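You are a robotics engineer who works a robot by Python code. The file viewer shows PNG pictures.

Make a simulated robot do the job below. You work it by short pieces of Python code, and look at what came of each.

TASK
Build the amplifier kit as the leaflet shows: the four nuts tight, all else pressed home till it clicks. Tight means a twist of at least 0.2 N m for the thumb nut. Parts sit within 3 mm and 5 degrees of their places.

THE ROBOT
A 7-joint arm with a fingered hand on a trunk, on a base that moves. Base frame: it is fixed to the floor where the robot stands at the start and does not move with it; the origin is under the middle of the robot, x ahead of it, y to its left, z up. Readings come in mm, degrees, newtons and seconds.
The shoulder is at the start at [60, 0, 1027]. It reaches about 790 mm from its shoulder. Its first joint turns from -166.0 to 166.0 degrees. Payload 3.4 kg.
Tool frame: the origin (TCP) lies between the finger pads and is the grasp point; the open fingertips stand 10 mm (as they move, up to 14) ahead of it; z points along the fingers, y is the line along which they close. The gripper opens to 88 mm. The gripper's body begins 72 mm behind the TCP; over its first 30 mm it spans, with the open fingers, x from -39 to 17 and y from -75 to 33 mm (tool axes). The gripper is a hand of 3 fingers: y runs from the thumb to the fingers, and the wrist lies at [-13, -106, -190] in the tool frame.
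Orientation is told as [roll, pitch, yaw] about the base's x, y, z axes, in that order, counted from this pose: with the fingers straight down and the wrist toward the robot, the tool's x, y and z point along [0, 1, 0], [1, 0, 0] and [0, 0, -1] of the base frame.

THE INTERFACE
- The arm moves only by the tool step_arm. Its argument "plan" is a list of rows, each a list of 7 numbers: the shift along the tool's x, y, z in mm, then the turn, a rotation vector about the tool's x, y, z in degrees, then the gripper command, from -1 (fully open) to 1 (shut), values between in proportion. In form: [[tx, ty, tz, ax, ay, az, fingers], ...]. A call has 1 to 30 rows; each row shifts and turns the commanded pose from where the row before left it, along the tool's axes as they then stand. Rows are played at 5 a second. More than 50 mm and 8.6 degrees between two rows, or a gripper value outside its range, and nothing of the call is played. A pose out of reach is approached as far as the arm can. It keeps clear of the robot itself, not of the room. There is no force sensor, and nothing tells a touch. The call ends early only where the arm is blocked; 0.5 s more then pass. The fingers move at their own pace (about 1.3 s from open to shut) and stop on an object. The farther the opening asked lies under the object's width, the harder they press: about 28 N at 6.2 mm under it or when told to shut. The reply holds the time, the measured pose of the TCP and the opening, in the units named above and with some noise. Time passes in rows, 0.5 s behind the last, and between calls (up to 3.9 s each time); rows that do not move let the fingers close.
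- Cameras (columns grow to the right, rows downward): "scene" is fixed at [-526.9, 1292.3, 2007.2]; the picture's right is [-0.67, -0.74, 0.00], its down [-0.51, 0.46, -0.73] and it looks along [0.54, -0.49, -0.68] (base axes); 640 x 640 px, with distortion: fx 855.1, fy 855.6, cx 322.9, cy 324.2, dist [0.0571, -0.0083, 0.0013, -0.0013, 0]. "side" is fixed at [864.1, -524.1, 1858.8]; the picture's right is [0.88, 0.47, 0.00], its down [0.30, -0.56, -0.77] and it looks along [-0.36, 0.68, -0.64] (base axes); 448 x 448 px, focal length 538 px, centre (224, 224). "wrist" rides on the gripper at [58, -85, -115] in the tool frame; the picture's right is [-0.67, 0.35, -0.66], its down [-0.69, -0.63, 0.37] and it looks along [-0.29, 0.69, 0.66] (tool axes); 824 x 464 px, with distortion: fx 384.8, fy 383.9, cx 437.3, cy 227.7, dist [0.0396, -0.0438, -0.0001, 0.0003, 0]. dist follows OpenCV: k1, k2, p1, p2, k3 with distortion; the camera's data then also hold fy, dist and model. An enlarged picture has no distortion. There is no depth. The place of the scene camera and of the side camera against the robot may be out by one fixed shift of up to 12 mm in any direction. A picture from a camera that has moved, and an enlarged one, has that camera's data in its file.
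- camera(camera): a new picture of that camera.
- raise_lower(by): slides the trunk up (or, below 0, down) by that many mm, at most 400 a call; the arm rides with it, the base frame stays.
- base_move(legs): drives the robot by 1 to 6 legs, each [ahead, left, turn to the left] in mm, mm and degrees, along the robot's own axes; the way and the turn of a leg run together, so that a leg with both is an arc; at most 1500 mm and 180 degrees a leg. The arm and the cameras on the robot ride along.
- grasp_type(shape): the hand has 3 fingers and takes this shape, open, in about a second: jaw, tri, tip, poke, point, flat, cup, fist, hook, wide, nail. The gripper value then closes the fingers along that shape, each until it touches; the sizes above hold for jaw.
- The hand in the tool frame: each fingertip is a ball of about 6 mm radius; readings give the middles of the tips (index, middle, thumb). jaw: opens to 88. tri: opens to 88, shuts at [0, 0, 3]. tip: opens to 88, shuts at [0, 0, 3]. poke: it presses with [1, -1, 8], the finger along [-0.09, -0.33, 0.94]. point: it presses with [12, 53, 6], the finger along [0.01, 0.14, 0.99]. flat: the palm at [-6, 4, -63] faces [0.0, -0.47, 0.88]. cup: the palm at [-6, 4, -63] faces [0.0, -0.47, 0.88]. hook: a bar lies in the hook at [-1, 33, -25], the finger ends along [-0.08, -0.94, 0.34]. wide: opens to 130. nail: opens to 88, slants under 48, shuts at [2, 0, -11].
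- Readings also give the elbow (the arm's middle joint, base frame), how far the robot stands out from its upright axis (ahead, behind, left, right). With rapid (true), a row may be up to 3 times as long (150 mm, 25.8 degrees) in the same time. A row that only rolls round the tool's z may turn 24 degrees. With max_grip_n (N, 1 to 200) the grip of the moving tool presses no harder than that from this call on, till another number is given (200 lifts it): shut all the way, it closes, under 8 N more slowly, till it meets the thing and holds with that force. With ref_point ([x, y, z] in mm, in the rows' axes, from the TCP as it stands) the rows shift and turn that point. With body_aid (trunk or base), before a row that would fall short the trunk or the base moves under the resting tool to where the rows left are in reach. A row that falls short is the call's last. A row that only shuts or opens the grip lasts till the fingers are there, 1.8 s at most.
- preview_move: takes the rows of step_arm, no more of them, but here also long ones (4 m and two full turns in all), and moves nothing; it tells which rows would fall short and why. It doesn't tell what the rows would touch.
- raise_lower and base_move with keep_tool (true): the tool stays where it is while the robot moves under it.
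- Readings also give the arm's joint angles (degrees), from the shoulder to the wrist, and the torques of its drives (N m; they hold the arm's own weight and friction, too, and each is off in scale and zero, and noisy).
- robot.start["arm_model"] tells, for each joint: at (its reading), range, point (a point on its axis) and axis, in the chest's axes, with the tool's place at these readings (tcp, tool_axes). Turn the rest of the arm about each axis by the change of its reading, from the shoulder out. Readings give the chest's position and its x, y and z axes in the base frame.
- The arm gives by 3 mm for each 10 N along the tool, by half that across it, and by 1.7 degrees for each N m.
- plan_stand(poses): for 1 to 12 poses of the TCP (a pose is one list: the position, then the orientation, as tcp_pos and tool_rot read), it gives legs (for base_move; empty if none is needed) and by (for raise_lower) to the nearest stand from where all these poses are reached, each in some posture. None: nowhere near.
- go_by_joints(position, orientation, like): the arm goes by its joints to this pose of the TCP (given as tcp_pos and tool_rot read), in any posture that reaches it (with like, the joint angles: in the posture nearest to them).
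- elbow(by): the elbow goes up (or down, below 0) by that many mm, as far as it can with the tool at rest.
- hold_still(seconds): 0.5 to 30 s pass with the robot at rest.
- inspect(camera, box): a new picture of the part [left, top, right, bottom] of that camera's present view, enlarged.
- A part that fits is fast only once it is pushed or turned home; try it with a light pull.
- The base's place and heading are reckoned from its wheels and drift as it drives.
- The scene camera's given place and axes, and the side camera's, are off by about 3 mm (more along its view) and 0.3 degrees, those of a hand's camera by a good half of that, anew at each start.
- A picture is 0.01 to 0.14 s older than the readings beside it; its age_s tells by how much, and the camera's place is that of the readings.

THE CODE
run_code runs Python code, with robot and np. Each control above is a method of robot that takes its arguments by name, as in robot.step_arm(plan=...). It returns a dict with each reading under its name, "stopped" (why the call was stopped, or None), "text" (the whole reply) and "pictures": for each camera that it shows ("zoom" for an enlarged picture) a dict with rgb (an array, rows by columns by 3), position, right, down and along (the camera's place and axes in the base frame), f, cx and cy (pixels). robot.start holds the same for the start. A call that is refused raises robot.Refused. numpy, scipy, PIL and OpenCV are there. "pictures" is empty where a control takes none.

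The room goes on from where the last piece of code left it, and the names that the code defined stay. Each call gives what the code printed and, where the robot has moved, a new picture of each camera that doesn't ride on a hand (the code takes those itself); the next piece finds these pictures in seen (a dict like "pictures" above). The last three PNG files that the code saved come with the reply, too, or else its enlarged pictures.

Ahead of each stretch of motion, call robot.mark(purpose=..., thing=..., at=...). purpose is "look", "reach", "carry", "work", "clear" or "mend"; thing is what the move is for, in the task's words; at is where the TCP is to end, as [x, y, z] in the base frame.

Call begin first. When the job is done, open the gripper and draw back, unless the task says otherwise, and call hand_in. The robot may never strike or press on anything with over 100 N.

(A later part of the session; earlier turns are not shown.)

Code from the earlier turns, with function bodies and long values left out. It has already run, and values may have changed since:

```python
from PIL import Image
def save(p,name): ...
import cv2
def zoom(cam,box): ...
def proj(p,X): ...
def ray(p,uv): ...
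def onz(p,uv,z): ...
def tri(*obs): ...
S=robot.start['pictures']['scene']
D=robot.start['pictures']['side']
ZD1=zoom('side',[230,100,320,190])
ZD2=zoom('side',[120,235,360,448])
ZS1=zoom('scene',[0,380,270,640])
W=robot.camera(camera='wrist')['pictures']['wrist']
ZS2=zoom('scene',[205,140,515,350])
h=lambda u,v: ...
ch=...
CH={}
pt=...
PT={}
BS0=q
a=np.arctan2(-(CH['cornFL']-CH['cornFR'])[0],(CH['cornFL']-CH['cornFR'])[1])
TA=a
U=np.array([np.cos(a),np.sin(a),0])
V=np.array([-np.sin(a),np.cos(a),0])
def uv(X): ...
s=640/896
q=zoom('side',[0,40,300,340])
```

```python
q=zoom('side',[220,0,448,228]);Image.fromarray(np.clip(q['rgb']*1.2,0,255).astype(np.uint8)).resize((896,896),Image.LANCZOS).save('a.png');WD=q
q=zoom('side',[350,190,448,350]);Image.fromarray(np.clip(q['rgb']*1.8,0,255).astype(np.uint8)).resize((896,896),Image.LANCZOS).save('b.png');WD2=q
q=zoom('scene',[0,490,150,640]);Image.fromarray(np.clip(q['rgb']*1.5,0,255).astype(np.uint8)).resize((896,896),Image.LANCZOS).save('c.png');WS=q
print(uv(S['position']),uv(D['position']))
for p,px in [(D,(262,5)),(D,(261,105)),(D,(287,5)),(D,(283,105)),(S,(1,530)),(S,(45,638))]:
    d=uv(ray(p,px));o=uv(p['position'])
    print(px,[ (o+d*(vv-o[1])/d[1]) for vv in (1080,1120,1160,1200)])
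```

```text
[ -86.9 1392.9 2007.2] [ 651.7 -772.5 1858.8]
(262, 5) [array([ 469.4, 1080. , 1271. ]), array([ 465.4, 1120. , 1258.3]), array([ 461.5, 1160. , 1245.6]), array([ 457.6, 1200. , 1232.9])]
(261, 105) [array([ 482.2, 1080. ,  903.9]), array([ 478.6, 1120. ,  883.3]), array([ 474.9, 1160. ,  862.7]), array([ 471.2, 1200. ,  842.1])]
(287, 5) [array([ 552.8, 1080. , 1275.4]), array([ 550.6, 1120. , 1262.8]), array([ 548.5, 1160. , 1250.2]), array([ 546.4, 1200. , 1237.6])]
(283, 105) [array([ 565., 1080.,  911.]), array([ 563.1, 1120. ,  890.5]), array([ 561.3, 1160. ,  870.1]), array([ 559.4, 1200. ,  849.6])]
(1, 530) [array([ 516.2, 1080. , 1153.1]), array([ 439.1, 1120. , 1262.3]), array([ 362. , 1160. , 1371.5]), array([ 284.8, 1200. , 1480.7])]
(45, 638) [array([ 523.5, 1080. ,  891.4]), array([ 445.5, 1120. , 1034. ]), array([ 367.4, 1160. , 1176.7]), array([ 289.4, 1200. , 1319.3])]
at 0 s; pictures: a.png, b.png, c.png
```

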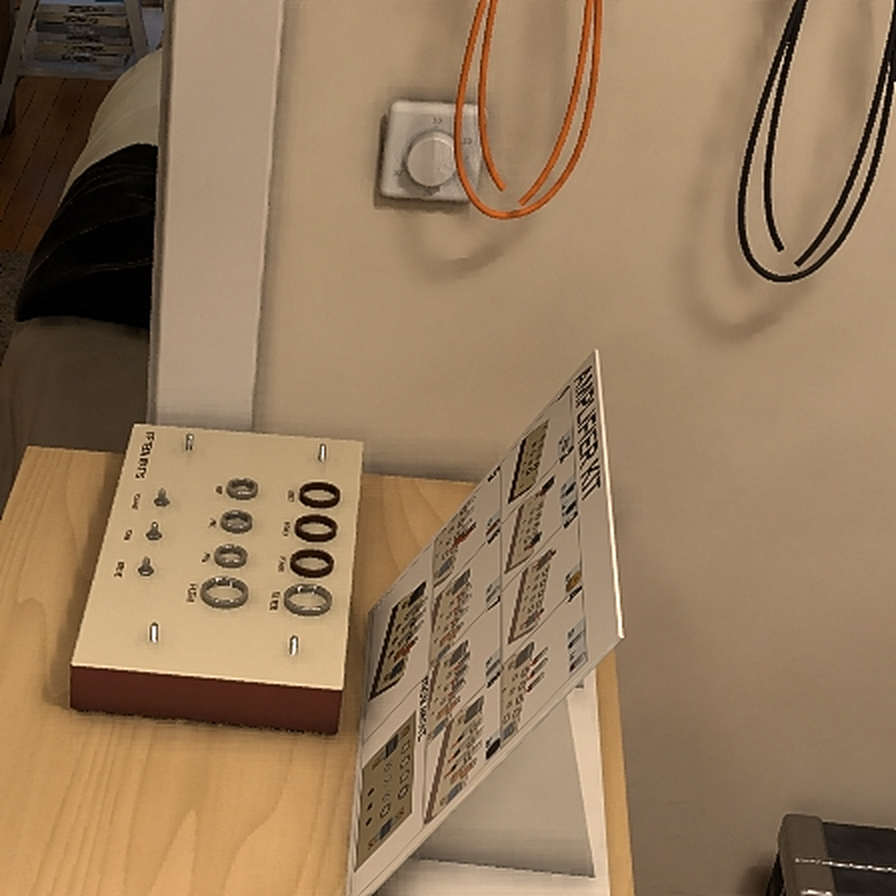

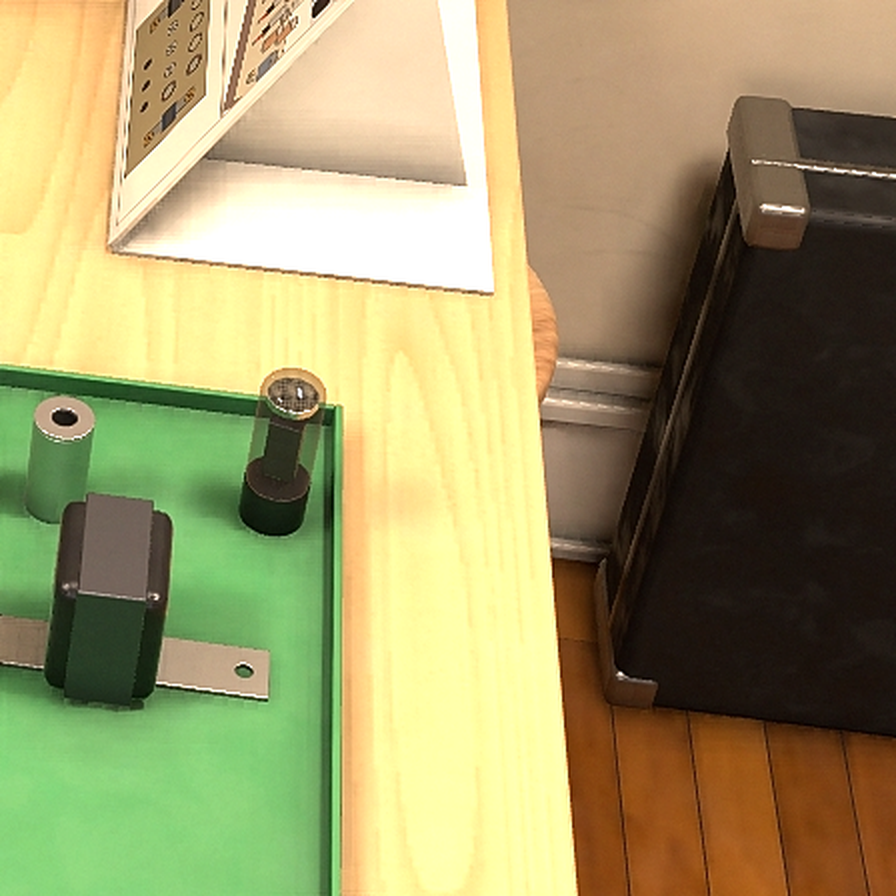

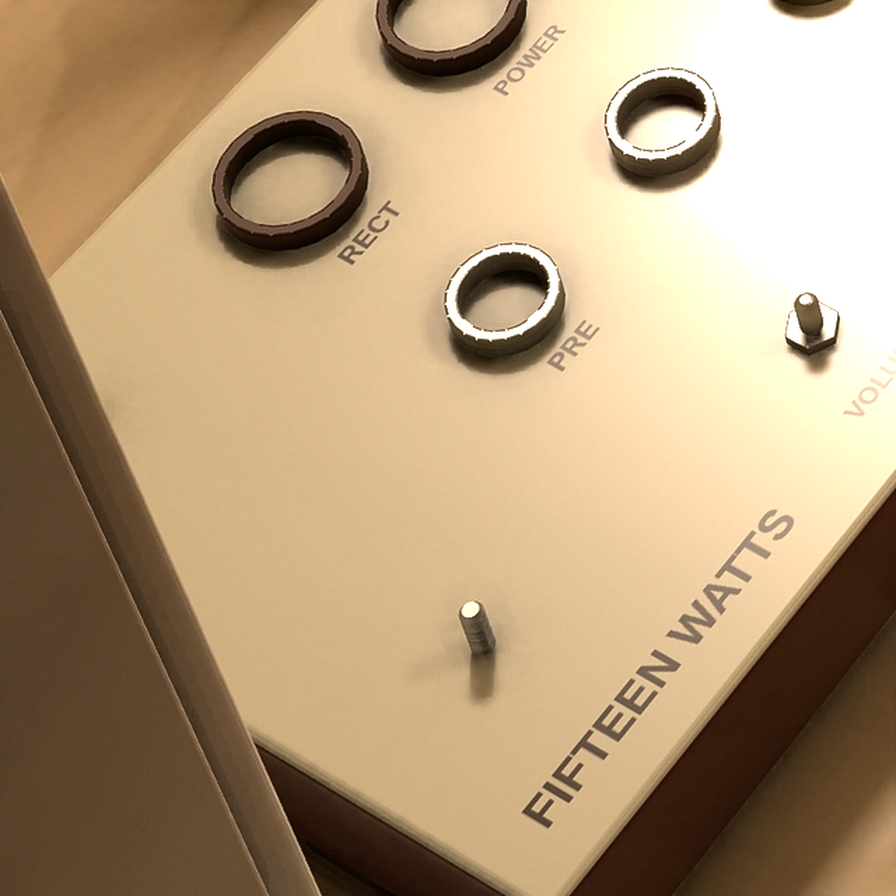

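```python
from scipy.spatial.transform import Rotation as Rot
from scipy.optimize import least_squares
AM=robot.start['arm_model']
q0=np.array(AM['at']);JP=np.array(AM['point']);JA=np.array(AM['axis']);JA/=np.linalg.norm(JA,axis=1)[:,None];JR=np.array(AM['range'])
T0=np.array(AM['tcp']);R0=np.array(AM['tool_axes']).T
def fk(q,pts=False):
    R=np.eye(3);t=np.zeros(3);P=[]
    for i in range(7):
        P.append(R@JP[i]+t)
        Ri=Rot.from_rotvec(JA[i]*np.radians(q[i]-q0[i])).as_matrix()
        t=R@(JP[i]-Ri@JP[i])+t;R=R@Ri
    if pts: return R@T0+t,R@R0,np.array(P)
    return R@T0+t,R@R0
RB=np.array([[0,1,0],[1,0,0],[0,0,-1.]]).T
def Rrpy(rpy): return Rot.from_euler('xyz',rpy,degrees=True).as_matrix()@RB
def rpyR(R): return Rot.from_matrix(R@RB.T).as_euler('xyz',degrees=True)
def ik(p,R,qs=None,w=0.02):
    qs=q0 if qs is None else qs
    def f(q):
        t,r=fk(q);return np.r_[t-p,200*Rot.from_matrix(r@R.T).as_rotvec(),w*(q-qs)]
    s=least_squares(f,np.clip(qs,JR[:,0]+1,JR[:,1]-1),bounds=(JR[:,0],JR[:,1]))
    return s.x,np.linalg.norm(s.fun[:6])
for j4 in (2,10,20,30,40,50,60,90):
    q=q0.copy();q[3]=j4;t,r,P=fk(q,True);print(j4,np.linalg.norm(P[5]-P[1]))
t,r,P=fk(q0,True);print(r.T@(P[5]-t), r.T@JA[6])
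def w(u,v,z): return U*u+V*v+np.array([0,0,z])
TD=np.degrees(TA)
for name,poses in {'black':[list(w(705,135,915))+[0,0,TD],list(w(574,1015,960))+[0,0,TD]],
 'blue':[list(w(595,-78,900))+[0,0,TD],list(w(577,684,950))+[0,0,TD]],
 'pre':[list(w(430,270,900))+[0,0,TD-30],list(w(571,942,950))+[0,0,TD+45]]}.items():
    try: print(name,robot.plan_stand(poses=[[float(x) for x in p] for p in poses])['text'])
    except robot.Refused as e: print(e)
```

```text
2 572.1577563626242
10 574.8618822887861
20 574.3330927713096
30 569.4664495742229
40 560.2998528677903
50 546.9047727675791
60 529.3858597974784
90 453.6186350506841
[ -12.7 -106.  -189.8] [-0.   0.6  0.8]
black legs: None
by: None
blue legs: [[0.0, 300.0, 0.0], [0.0, 0.0, 15.0]]
by: 0.0
pre legs: [[-150.0, 675.0, 0.0], [0.0, 0.0, 15.0]]
by: 0.0
at 0 s; pictures: scene, side
```

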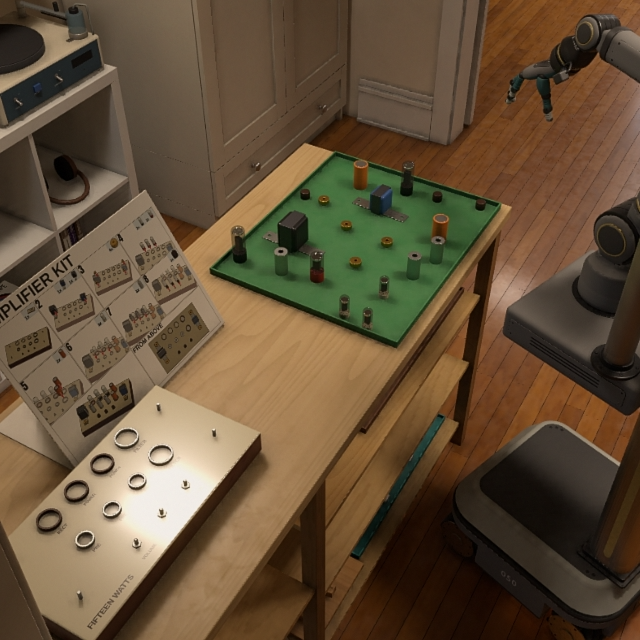

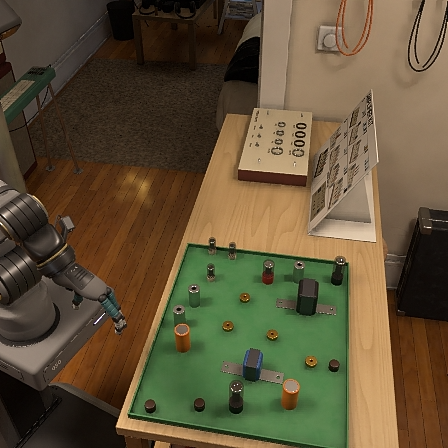

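```python
def zat(cam,X,base=None,mag=6):
    base=base or {'scene':S,'side':D}[cam]
    c=proj(base,X)[0];H,Wd=base['rgb'].shape[:2]
    hw=int(np.ceil(Wd/mag/2));hh=int(np.ceil(H/mag/2))
    x=int(np.clip(round(c[0]),hw,Wd-hw));y=int(np.clip(round(c[1]),hh,H-hh))
    return zoom(cam,[x-hw,y-hh,x+hw,y+hh])
def big(p,k=1,g=1.0):
    im=np.clip(255*(p['rgb']/255.)**(1/g),0,255).astype(np.uint8)
    return cv2.resize(im,None,fx=k,fy=k,interpolation=cv2.INTER_CUBIC) if k!=1 else im
def sv(im,name): Image.fromarray(im).save(name)
A1=zat('scene',w(700,170,890));A2=zat('side',w(705,150,890))
A3=zat('scene',w(595,-90,890));A4=zat('side',w(595,-110,890))
sv(np.hstack([big(A1,1.4,1.5),big(A2,2,1.5)]),'a.png');sv(np.hstack([big(A3,1.4,1.5),big(A4,2,1.5)]),'b.png')
A5=zoom('wrist',[140,20,350,170]);sv(big(A5,1.5,1.2),'c.png');print(A5['rgb'].shape,A5['f'])
```

```text
(460, 824, 3) 1174.4
at 0 s; pictures: a.png, b.png, c.png
```

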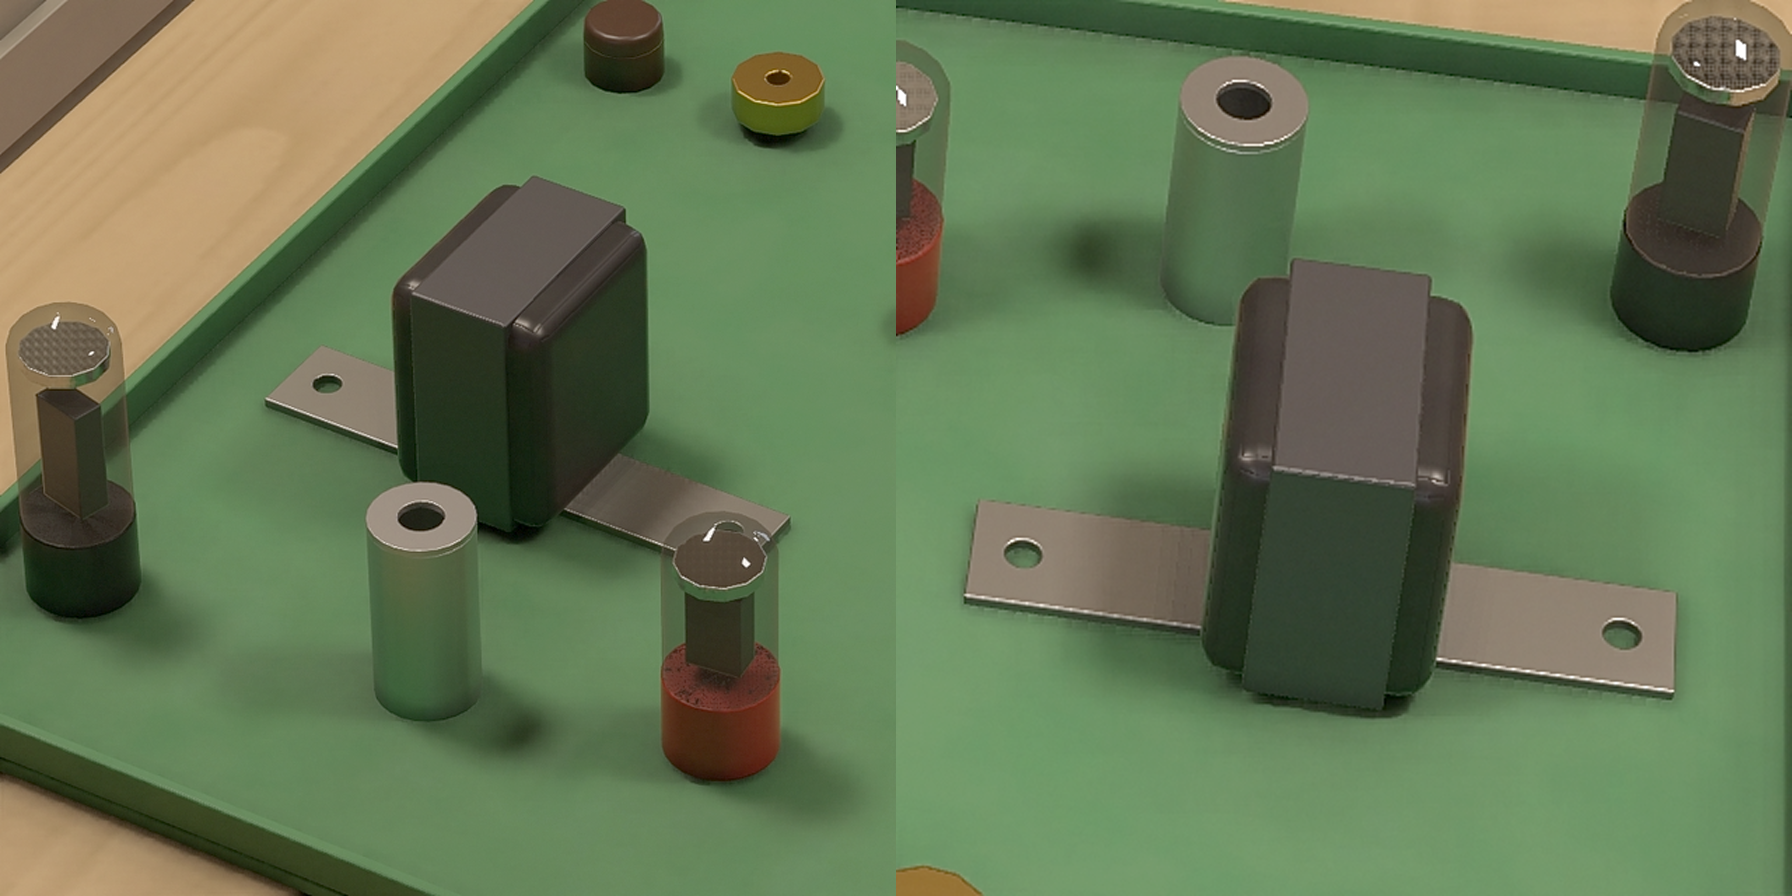

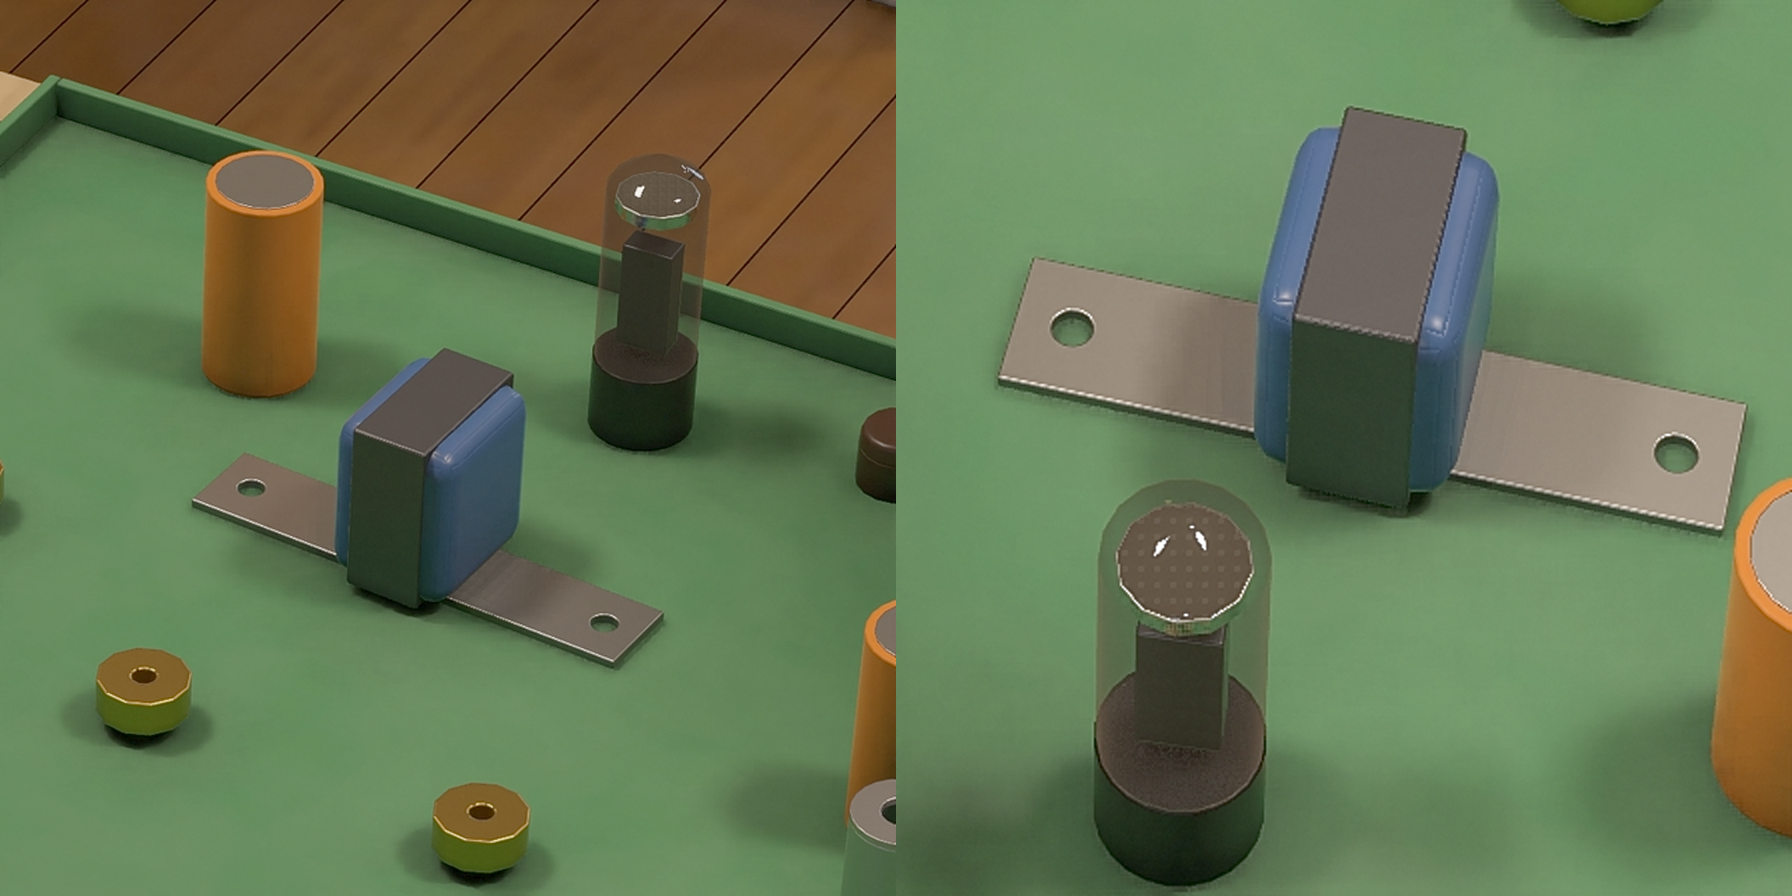

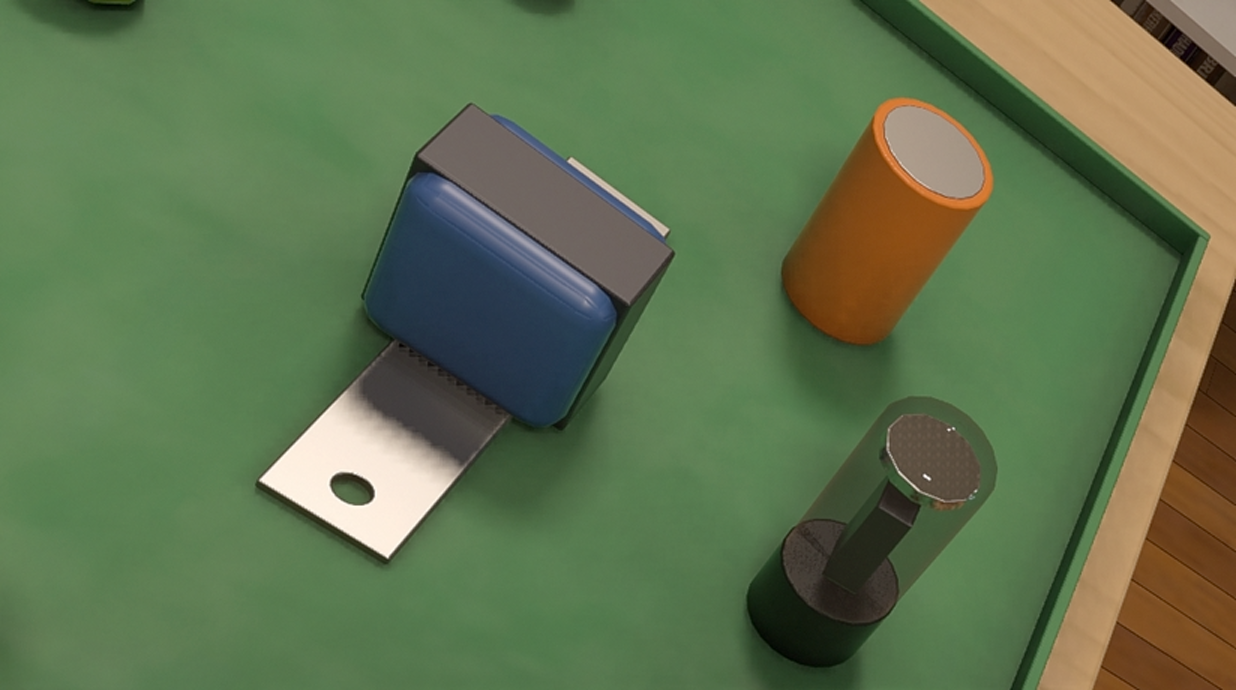

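```python
for i in range(3):
    r=robot.camera(camera='wrist');print(r.keys(),r['text'][:300]);p=r['pictures']['wrist'];print(p['position'].tolist(),p['along'].tolist(),p['right'].tolist())
r=robot.preview_move(plan=[[0,0,0,0,0,0,-1]]);print(r)
```

```text
dict_keys(['stopped', 'text', 'taken', 'pictures']) taken
[284.4, -8.6, 1242.7] [0.6948, -0.2863, -0.6598] [0.3472, -0.6698, 0.6563]
dict_keys(['stopped', 'text', 'taken', 'pictures']) taken
[284.4, -8.6, 1242.7] [0.6948, -0.2863, -0.6598] [0.3472, -0.6698, 0.6563]
dict_keys(['stopped', 'text', 'taken', 'pictures']) taken
[284.4, -8.6, 1242.7] [0.6948, -0.2863, -0.6598] [0.3472, -0.6698, 0.6563]
{'stopped': None, 'text': 'every row is in reach\nfingertips at the last pose, as now bent (base frame): [[421.0, -62.0, 1126.0], [422.0, -76.0, 1125.0], [322.0, -67.0, 1127.0]]', 'every row is in reach': '', 'fingertips at the last pose, as now bent (base frame)': [[421.0, -62.0, 1126.0], [422.0, -76.0, 1125.0], [322.0, -67.0, 1127.0]], 'pictures': {}}
at 0 s; pictures: scene, side
```

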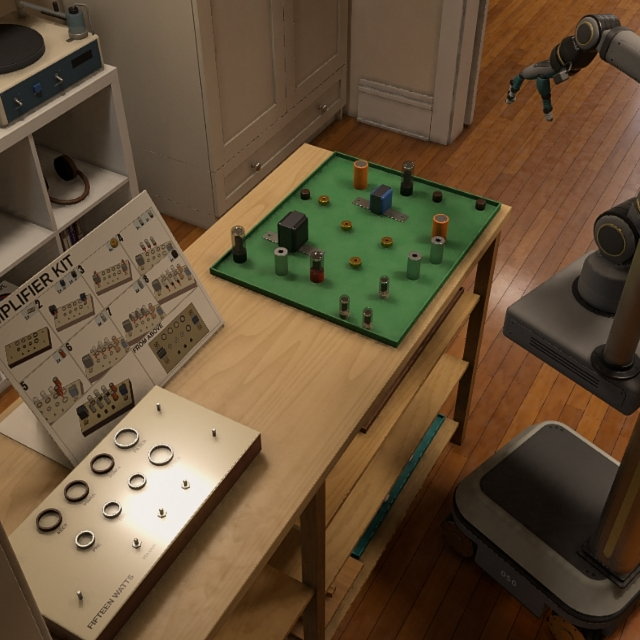

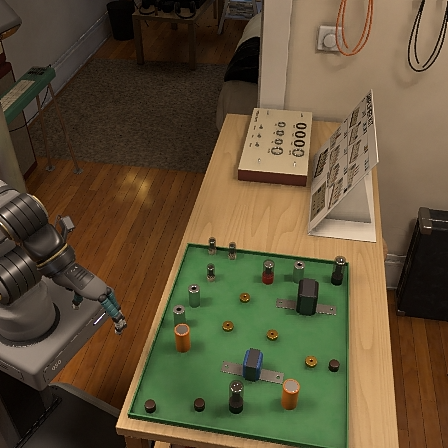

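```python
from scipy.ndimage import map_coordinates,gaussian_filter
EZ=np.array([0,0,1.])
def basis(ax):
    ax=np.array(ax,float);ax/=np.linalg.norm(ax)
    e1=np.array([1.,0,0])-ax*ax[0];e1/=np.linalg.norm(e1);return e1,np.cross(ax,e1),ax
def circ(c,r,C=None,part='all',n=48,ax=EZ,lim=85):
    """points and tangents; part front/back = the half toward/away from camera C"""
    e1,e2,ax=basis(ax);c=np.array(c,float)
    if part=='all': t=np.arange(n)*2*np.pi/n
    else:
        d=C-c;a0=np.arctan2(d@e2,d@e1)+(np.pi if part=='back' else 0)
        t=a0+np.radians(np.linspace(-lim,lim,n//2))
    return np.hstack([c+r*(np.outer(np.cos(t),e1)+np.outer(np.sin(t),e2)),np.outer(-np.sin(t),e1)+np.outer(np.cos(t),e2)])
def seg(a,b,n=10,m=0.1):
    a=np.array(a,float);b=np.array(b,float);t=np.linspace(m,1-m,n)[:,None]
    return np.hstack([a+t*(b-a),np.tile((b-a)/np.linalg.norm(b-a),(n,1))])
def sil(c,r,z0,z1,C,n=10,ax=EZ,sides=(1,-1)):
    e1,e2,ax=basis(ax);c=np.array(c,float);d=C-c;d=d-ax*(d@ax);L=np.linalg.norm(d);d/=L;s=np.cross(ax,d)
    ca=min(r/L,.99);sa=np.sqrt(1-ca*ca)
    return np.vstack([seg(c+r*(ca*d+k*sa*s)+ax*z0,c+r*(ca*d+k*sa*s)+ax*z1,n,0.0) for k in sides])
def prep(p):
    if '_f' not in p: p['_f']=gaussian_filter(np.sqrt(p['rgb']/255.),(0.8,0.8,0))
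    return p['_f']
def edges(p,PT_,win,thr=0.006):
    f=prep(p);a=proj(p,PT_[:,:3]);b=proj(p,PT_[:,:3]+0.05*PT_[:,3:]);t=b-a;t/=np.linalg.norm(t,axis=1)[:,None]+1e-12;n=np.c_[-t[:,1],t[:,0]]
    s=np.arange(-win-1,win+1.01,0.5);prof=0
    for k in(-1.5,0,1.5):
        xy=a[:,None,:]+s[None,:,None]*n[:,None,:]+k*t[:,None,:]-0.5
        prof=prof+np.stack([map_coordinates(f[...,c],[xy[...,1],xy[...,0]],order=1,mode='nearest') for c in range(3)],-1)/3
    g=np.linalg.norm(prof[:,2:]-prof[:,:-2],axis=-1);ss=s[1:-1]
    pk=np.zeros_like(g);pk[:,1:-1]=(g[:,1:-1]>=g[:,:-2])&(g[:,1:-1]>=g[:,2:])
    sc=np.sqrt(g)*pk*np.exp(-0.5*(ss/(0.8*win))**2);i=np.clip(sc.argmax(1),1,len(ss)-2);I=np.arange(len(i))
    y0,y1,y2=g[I,i-1],g[I,i],g[I,i+1];den=y0-2*y1+y2
    off=ss[i]+0.5*np.clip(np.where(den<-1e-9,0.5*(y0-y2)/np.minimum(den,-1e-9),0),-1,1)
    H,Wd=f.shape[:2];ok=(y1>thr)&(sc.max(1)>0)&(a[:,0]>2)&(a[:,0]<Wd-2)&(a[:,1]>2)&(a[:,1]<H-2)
    if '_mask' in p:
        ok&=p['_mask'][np.clip(a[:,1].astype(int),0,H-1),np.clip(a[:,0].astype(int),0,Wd-1)]>0
    return a+off[:,None]*n,n,ok*np.sqrt(np.clip(y1/0.03,0,1))
def fit(model,x0,pics,wins=(8,5,3,2),prior=None,cam=None,info=False):
    """model(x,p)->Nx6 ; cam(x,p)->p with changed pose (optional); prior = sigmas"""
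    x=np.array(x0,float);xi=x.copy();cam=cam or (lambda x,p:p)
    for win in wins:
        E=[]
        for p in pics:
            prep(p);pp=cam(x,p);E.append(edges(pp,model(x,pp),win))
        def res(x):
            o=[]
            for p,(e,n,wt) in zip(pics,E):
                pp=cam(x,p);o.append(((proj(pp,model(x,pp)[:,:3])-e)*n).sum(1)*wt)
            if prior is not None:o.append((x-xi)/np.array(prior))
            return np.concatenate(o)
        s=least_squares(res,x,loss='cauchy',f_scale=max(0.5,win/4),x_scale='jac');x=s.x
    wt=np.concatenate([e[2] for e in E]);r=s.fun[:len(wt)][wt>0]/wt[wt>0]
    st=(round(float(np.median(abs(r))),2),round(float((abs(r)<1).sum()/len(wt)),2))
    if info:
        try: sd=np.sqrt(np.diag(np.linalg.inv(s.jac.T@s.jac)))
        except Exception: sd=None
        return x,st,sd
    return x,st
def draw(p,PT_,k=1.4,g=1.3,crop=None,col=(0,255,255),size=None):
    a=proj(p,np.atleast_2d(PT_)[:,:3]);im=big(p,1,g);o=np.zeros(2)
    if crop is not None:
        c=(a.max(0)+a.min(0))/2;hh=int(max(a.max(0)-a.min(0))/2+crop);o=np.round(c-hh).astype(int)
        im=cv2.warpAffine(im,np.float32([[1,0,-o[0]],[0,1,-o[1]]]),(2*hh,2*hh))
    if size: k=size/im.shape[0]
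    im=cv2.resize(im,(int(round(im.shape[1]*k)),int(round(im.shape[0]*k))),interpolation=cv2.INTER_CUBIC)
    for q in (a-o)*k-0.5:
        if np.all(abs(q)<1e4): cv2.circle(im,(int(q[0]*16),int(q[1]*16)),14,col,-1,cv2.LINE_AA,4)
    return im
def tile(ims,n):
    H=max(i.shape[0] for i in ims);Wd=max(i.shape[1] for i in ims)
    ims=[np.pad(i,((0,H-i.shape[0]),(0,Wd-i.shape[1]),(0,0))) for i in ims]
    ims+= [np.zeros_like(ims[0])]*((-len(ims))%n)
    return np.vstack([np.hstack(ims[i:i+n]) for i in range(0,len(ims),n)])
CH['capB']=np.array([364.6,926.6,910.2])
def ring(x,p):
    c=x[:3];ro,ri,hh=x[3:6];C=p['position']
    return np.vstack([circ(c,ro,C,'back'),circ(c,ri,C,'front'),circ(c-EZ*hh,ro,C,'front'),circ(c,ri,C,'back'),circ(c,ro,C,'front')])
ims=[];RING={}
for k,(ro,ri) in {'capB':(19.5,16),'capF':(19.5,16),'pw2':(17.5,14.5),'pw1':(17.5,14.5),'rect':(17.5,14.5),'pre3':(13.5,10),'pre2':(13.5,10),'pre1':(13.5,10)}.items():
    ps=[zat('scene',CH[k]),zat('side',CH[k])]
    x,st=fit(ring,np.r_[CH[k],ro,ri,8],ps,wins=(4,3,2,2));RING[k]=(x,ps);print(k,np.round(uv(x[:3]),2).tolist(),np.round(x[3:],2).tolist(),st)
    ims+=[draw(p,ring(x,p),crop=12,size=380) for p in ps]
sv(tile(ims,4),'a.png')
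```

```text
capB [640.94, 761.89, 909.51] [19.93, 17.1, 7.34] (0.56, 0.65)
capF [571.01, 762.14, 909.38] [19.76, 17.1, 7.56] (0.53, 0.68)
pw2 [641.11, 821.86, 909.29] [18.37, 15.61, 7.13] (0.47, 0.74)
pw1 [641.35, 881.86, 909.09] [18.4, 15.57, 7.08] (0.43, 0.81)
rect [641.3, 941.94, 908.98] [18.37, 15.59, 7.12] (0.4, 0.81)
pre3 [571.36, 821.73, 908.75] [13.97, 11.14, 7.41] (0.44, 0.73)
pre2 [571.62, 881.6, 908.43] [13.85, 11.15, 6.05] (0.39, 0.81)
pre1 [571.43, 941.89, 908.24] [13.57, 11.35, 7.47] (0.45, 0.75)
at 0 s; pictures: a.png
```

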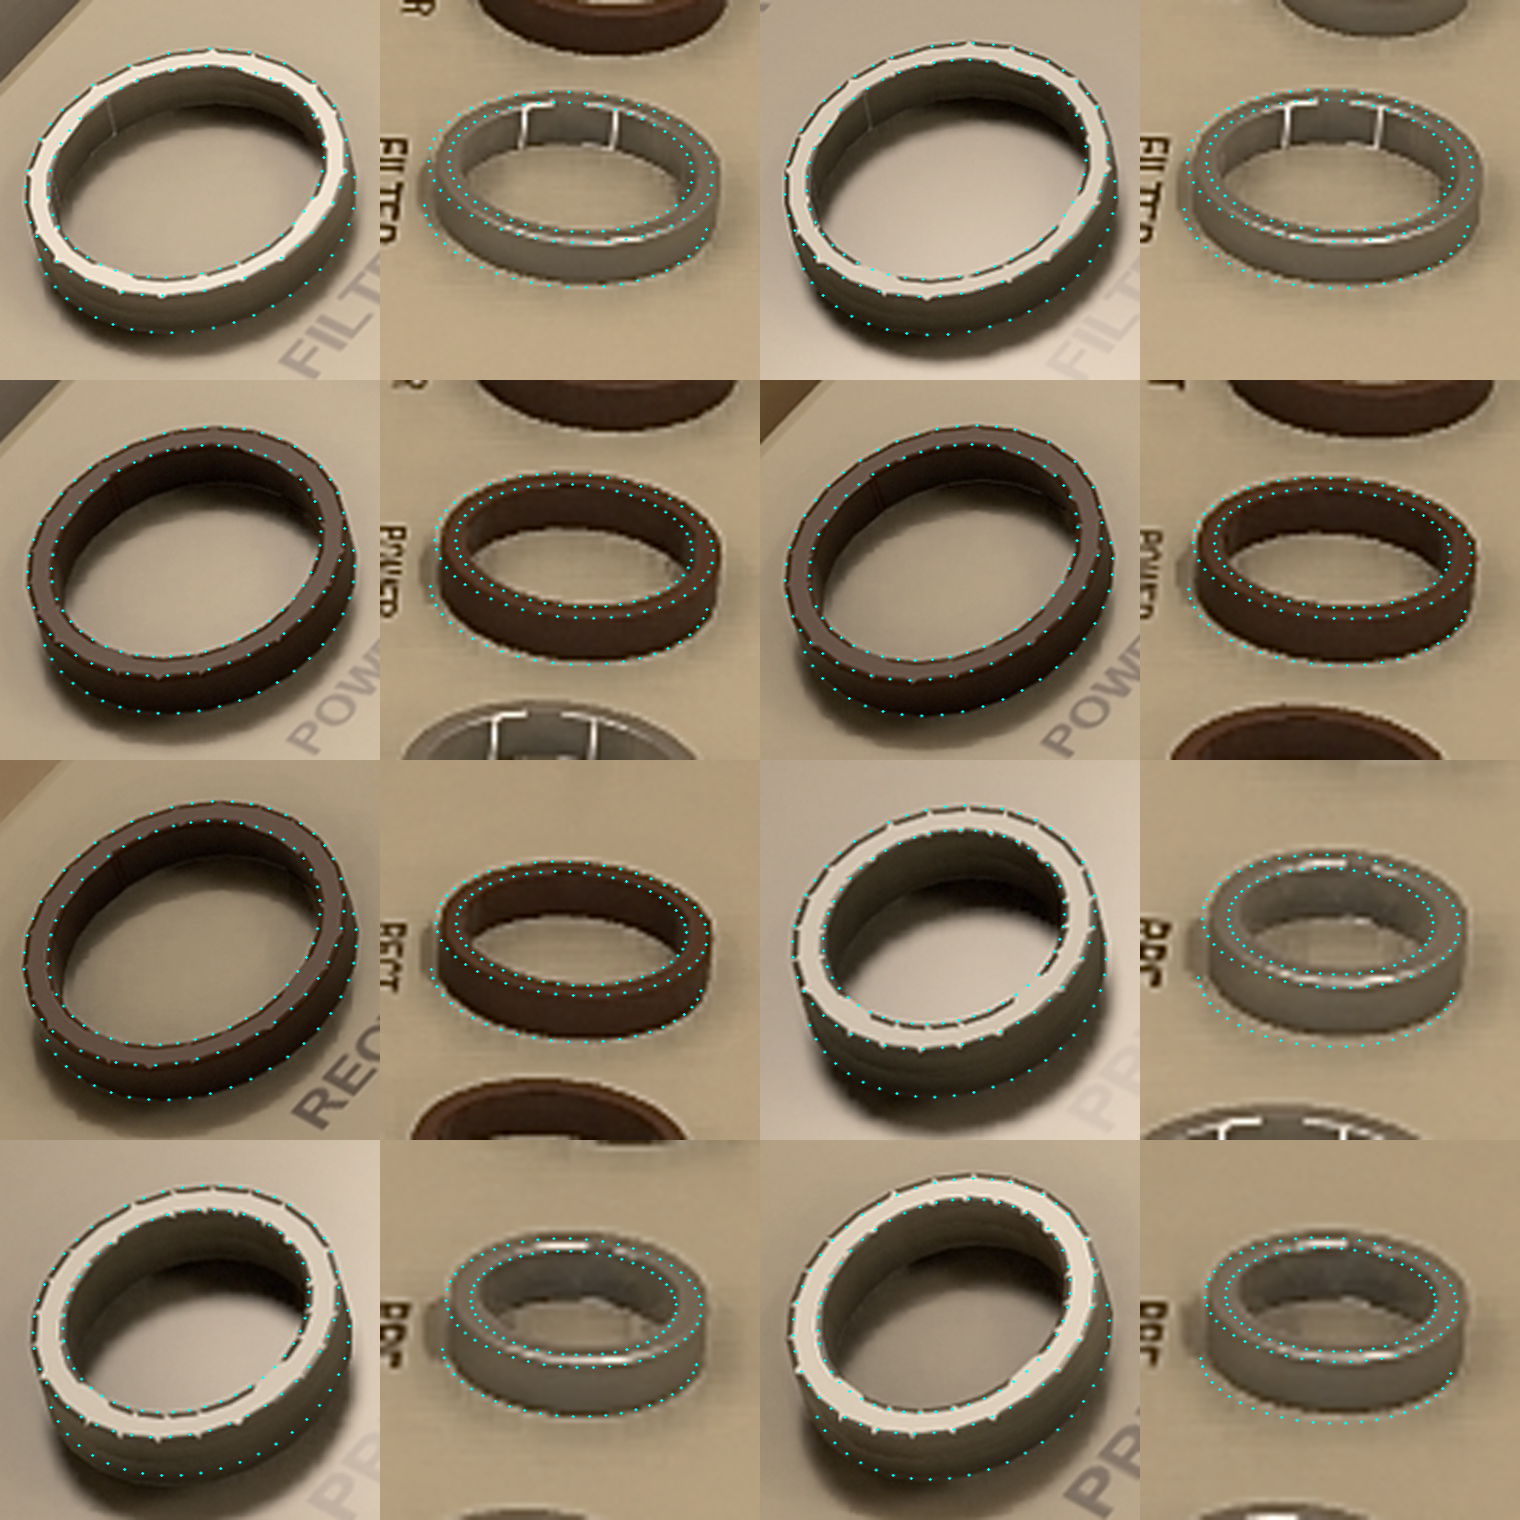

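```python
for k,(a,b) in {'pwA':((416,200),(433,727)),'pwB':((70,335),(811,258)),'red':((231,376),(553,250)),'t1':((288,459),(420,177)),'t2':((336,484),(344,159)),'t3':((370,419),(339,258))}.items():
    X,e=tri((ZS2,a),(ZD2,h(*b)));PT[k]=X;print(k,uv(X),e)
B1=zat('scene',w(430,240,880));B2=zat('side',w(430,240,880))
sv(np.hstack([big(B1,1.4,1.5),big(B2,2,1.5)]),'a.png')
B3=zat('scene',w(430,-80,880));B4=zat('side',w(450,-120,880))
sv(np.hstack([big(B3,1.4,1.5),big(B4,2,1.5)]),'b.png')
ims=[]
for k in ['studBlueFront','k3']:
    for c in ['scene','side']:
        p=zat(c,CH[k]);ims.append(draw(p,CH[k]-EZ*7,crop=50 if c=='scene' else 25,size=400))
for k in ['nut4','knob3']:
    for c in ['scene','side']:
        p=zat(c,PT[k]);ims.append(draw(p,PT[k]-EZ*7,crop=50 if c=='scene' else 45,size=400))
sv(tile(ims,4),'c.png')
```

```text
pwA [ 572.6 -166.9  878.4] [2.0, 2.0]
pwB [775.3 230.6 878.2] [0.5, 0.5]
red [599.4 207.5 879. ] [2.0, 2.0]
t1 [496.6 277.1 867.4] [1.9, 1.9]
t2 [439.5 286.4 868.1] [1.5, 1.5]
t3 [454.  186.5 868. ] [2.0, 2.0]
at 0 s; pictures: a.png, b.png, c.png
```

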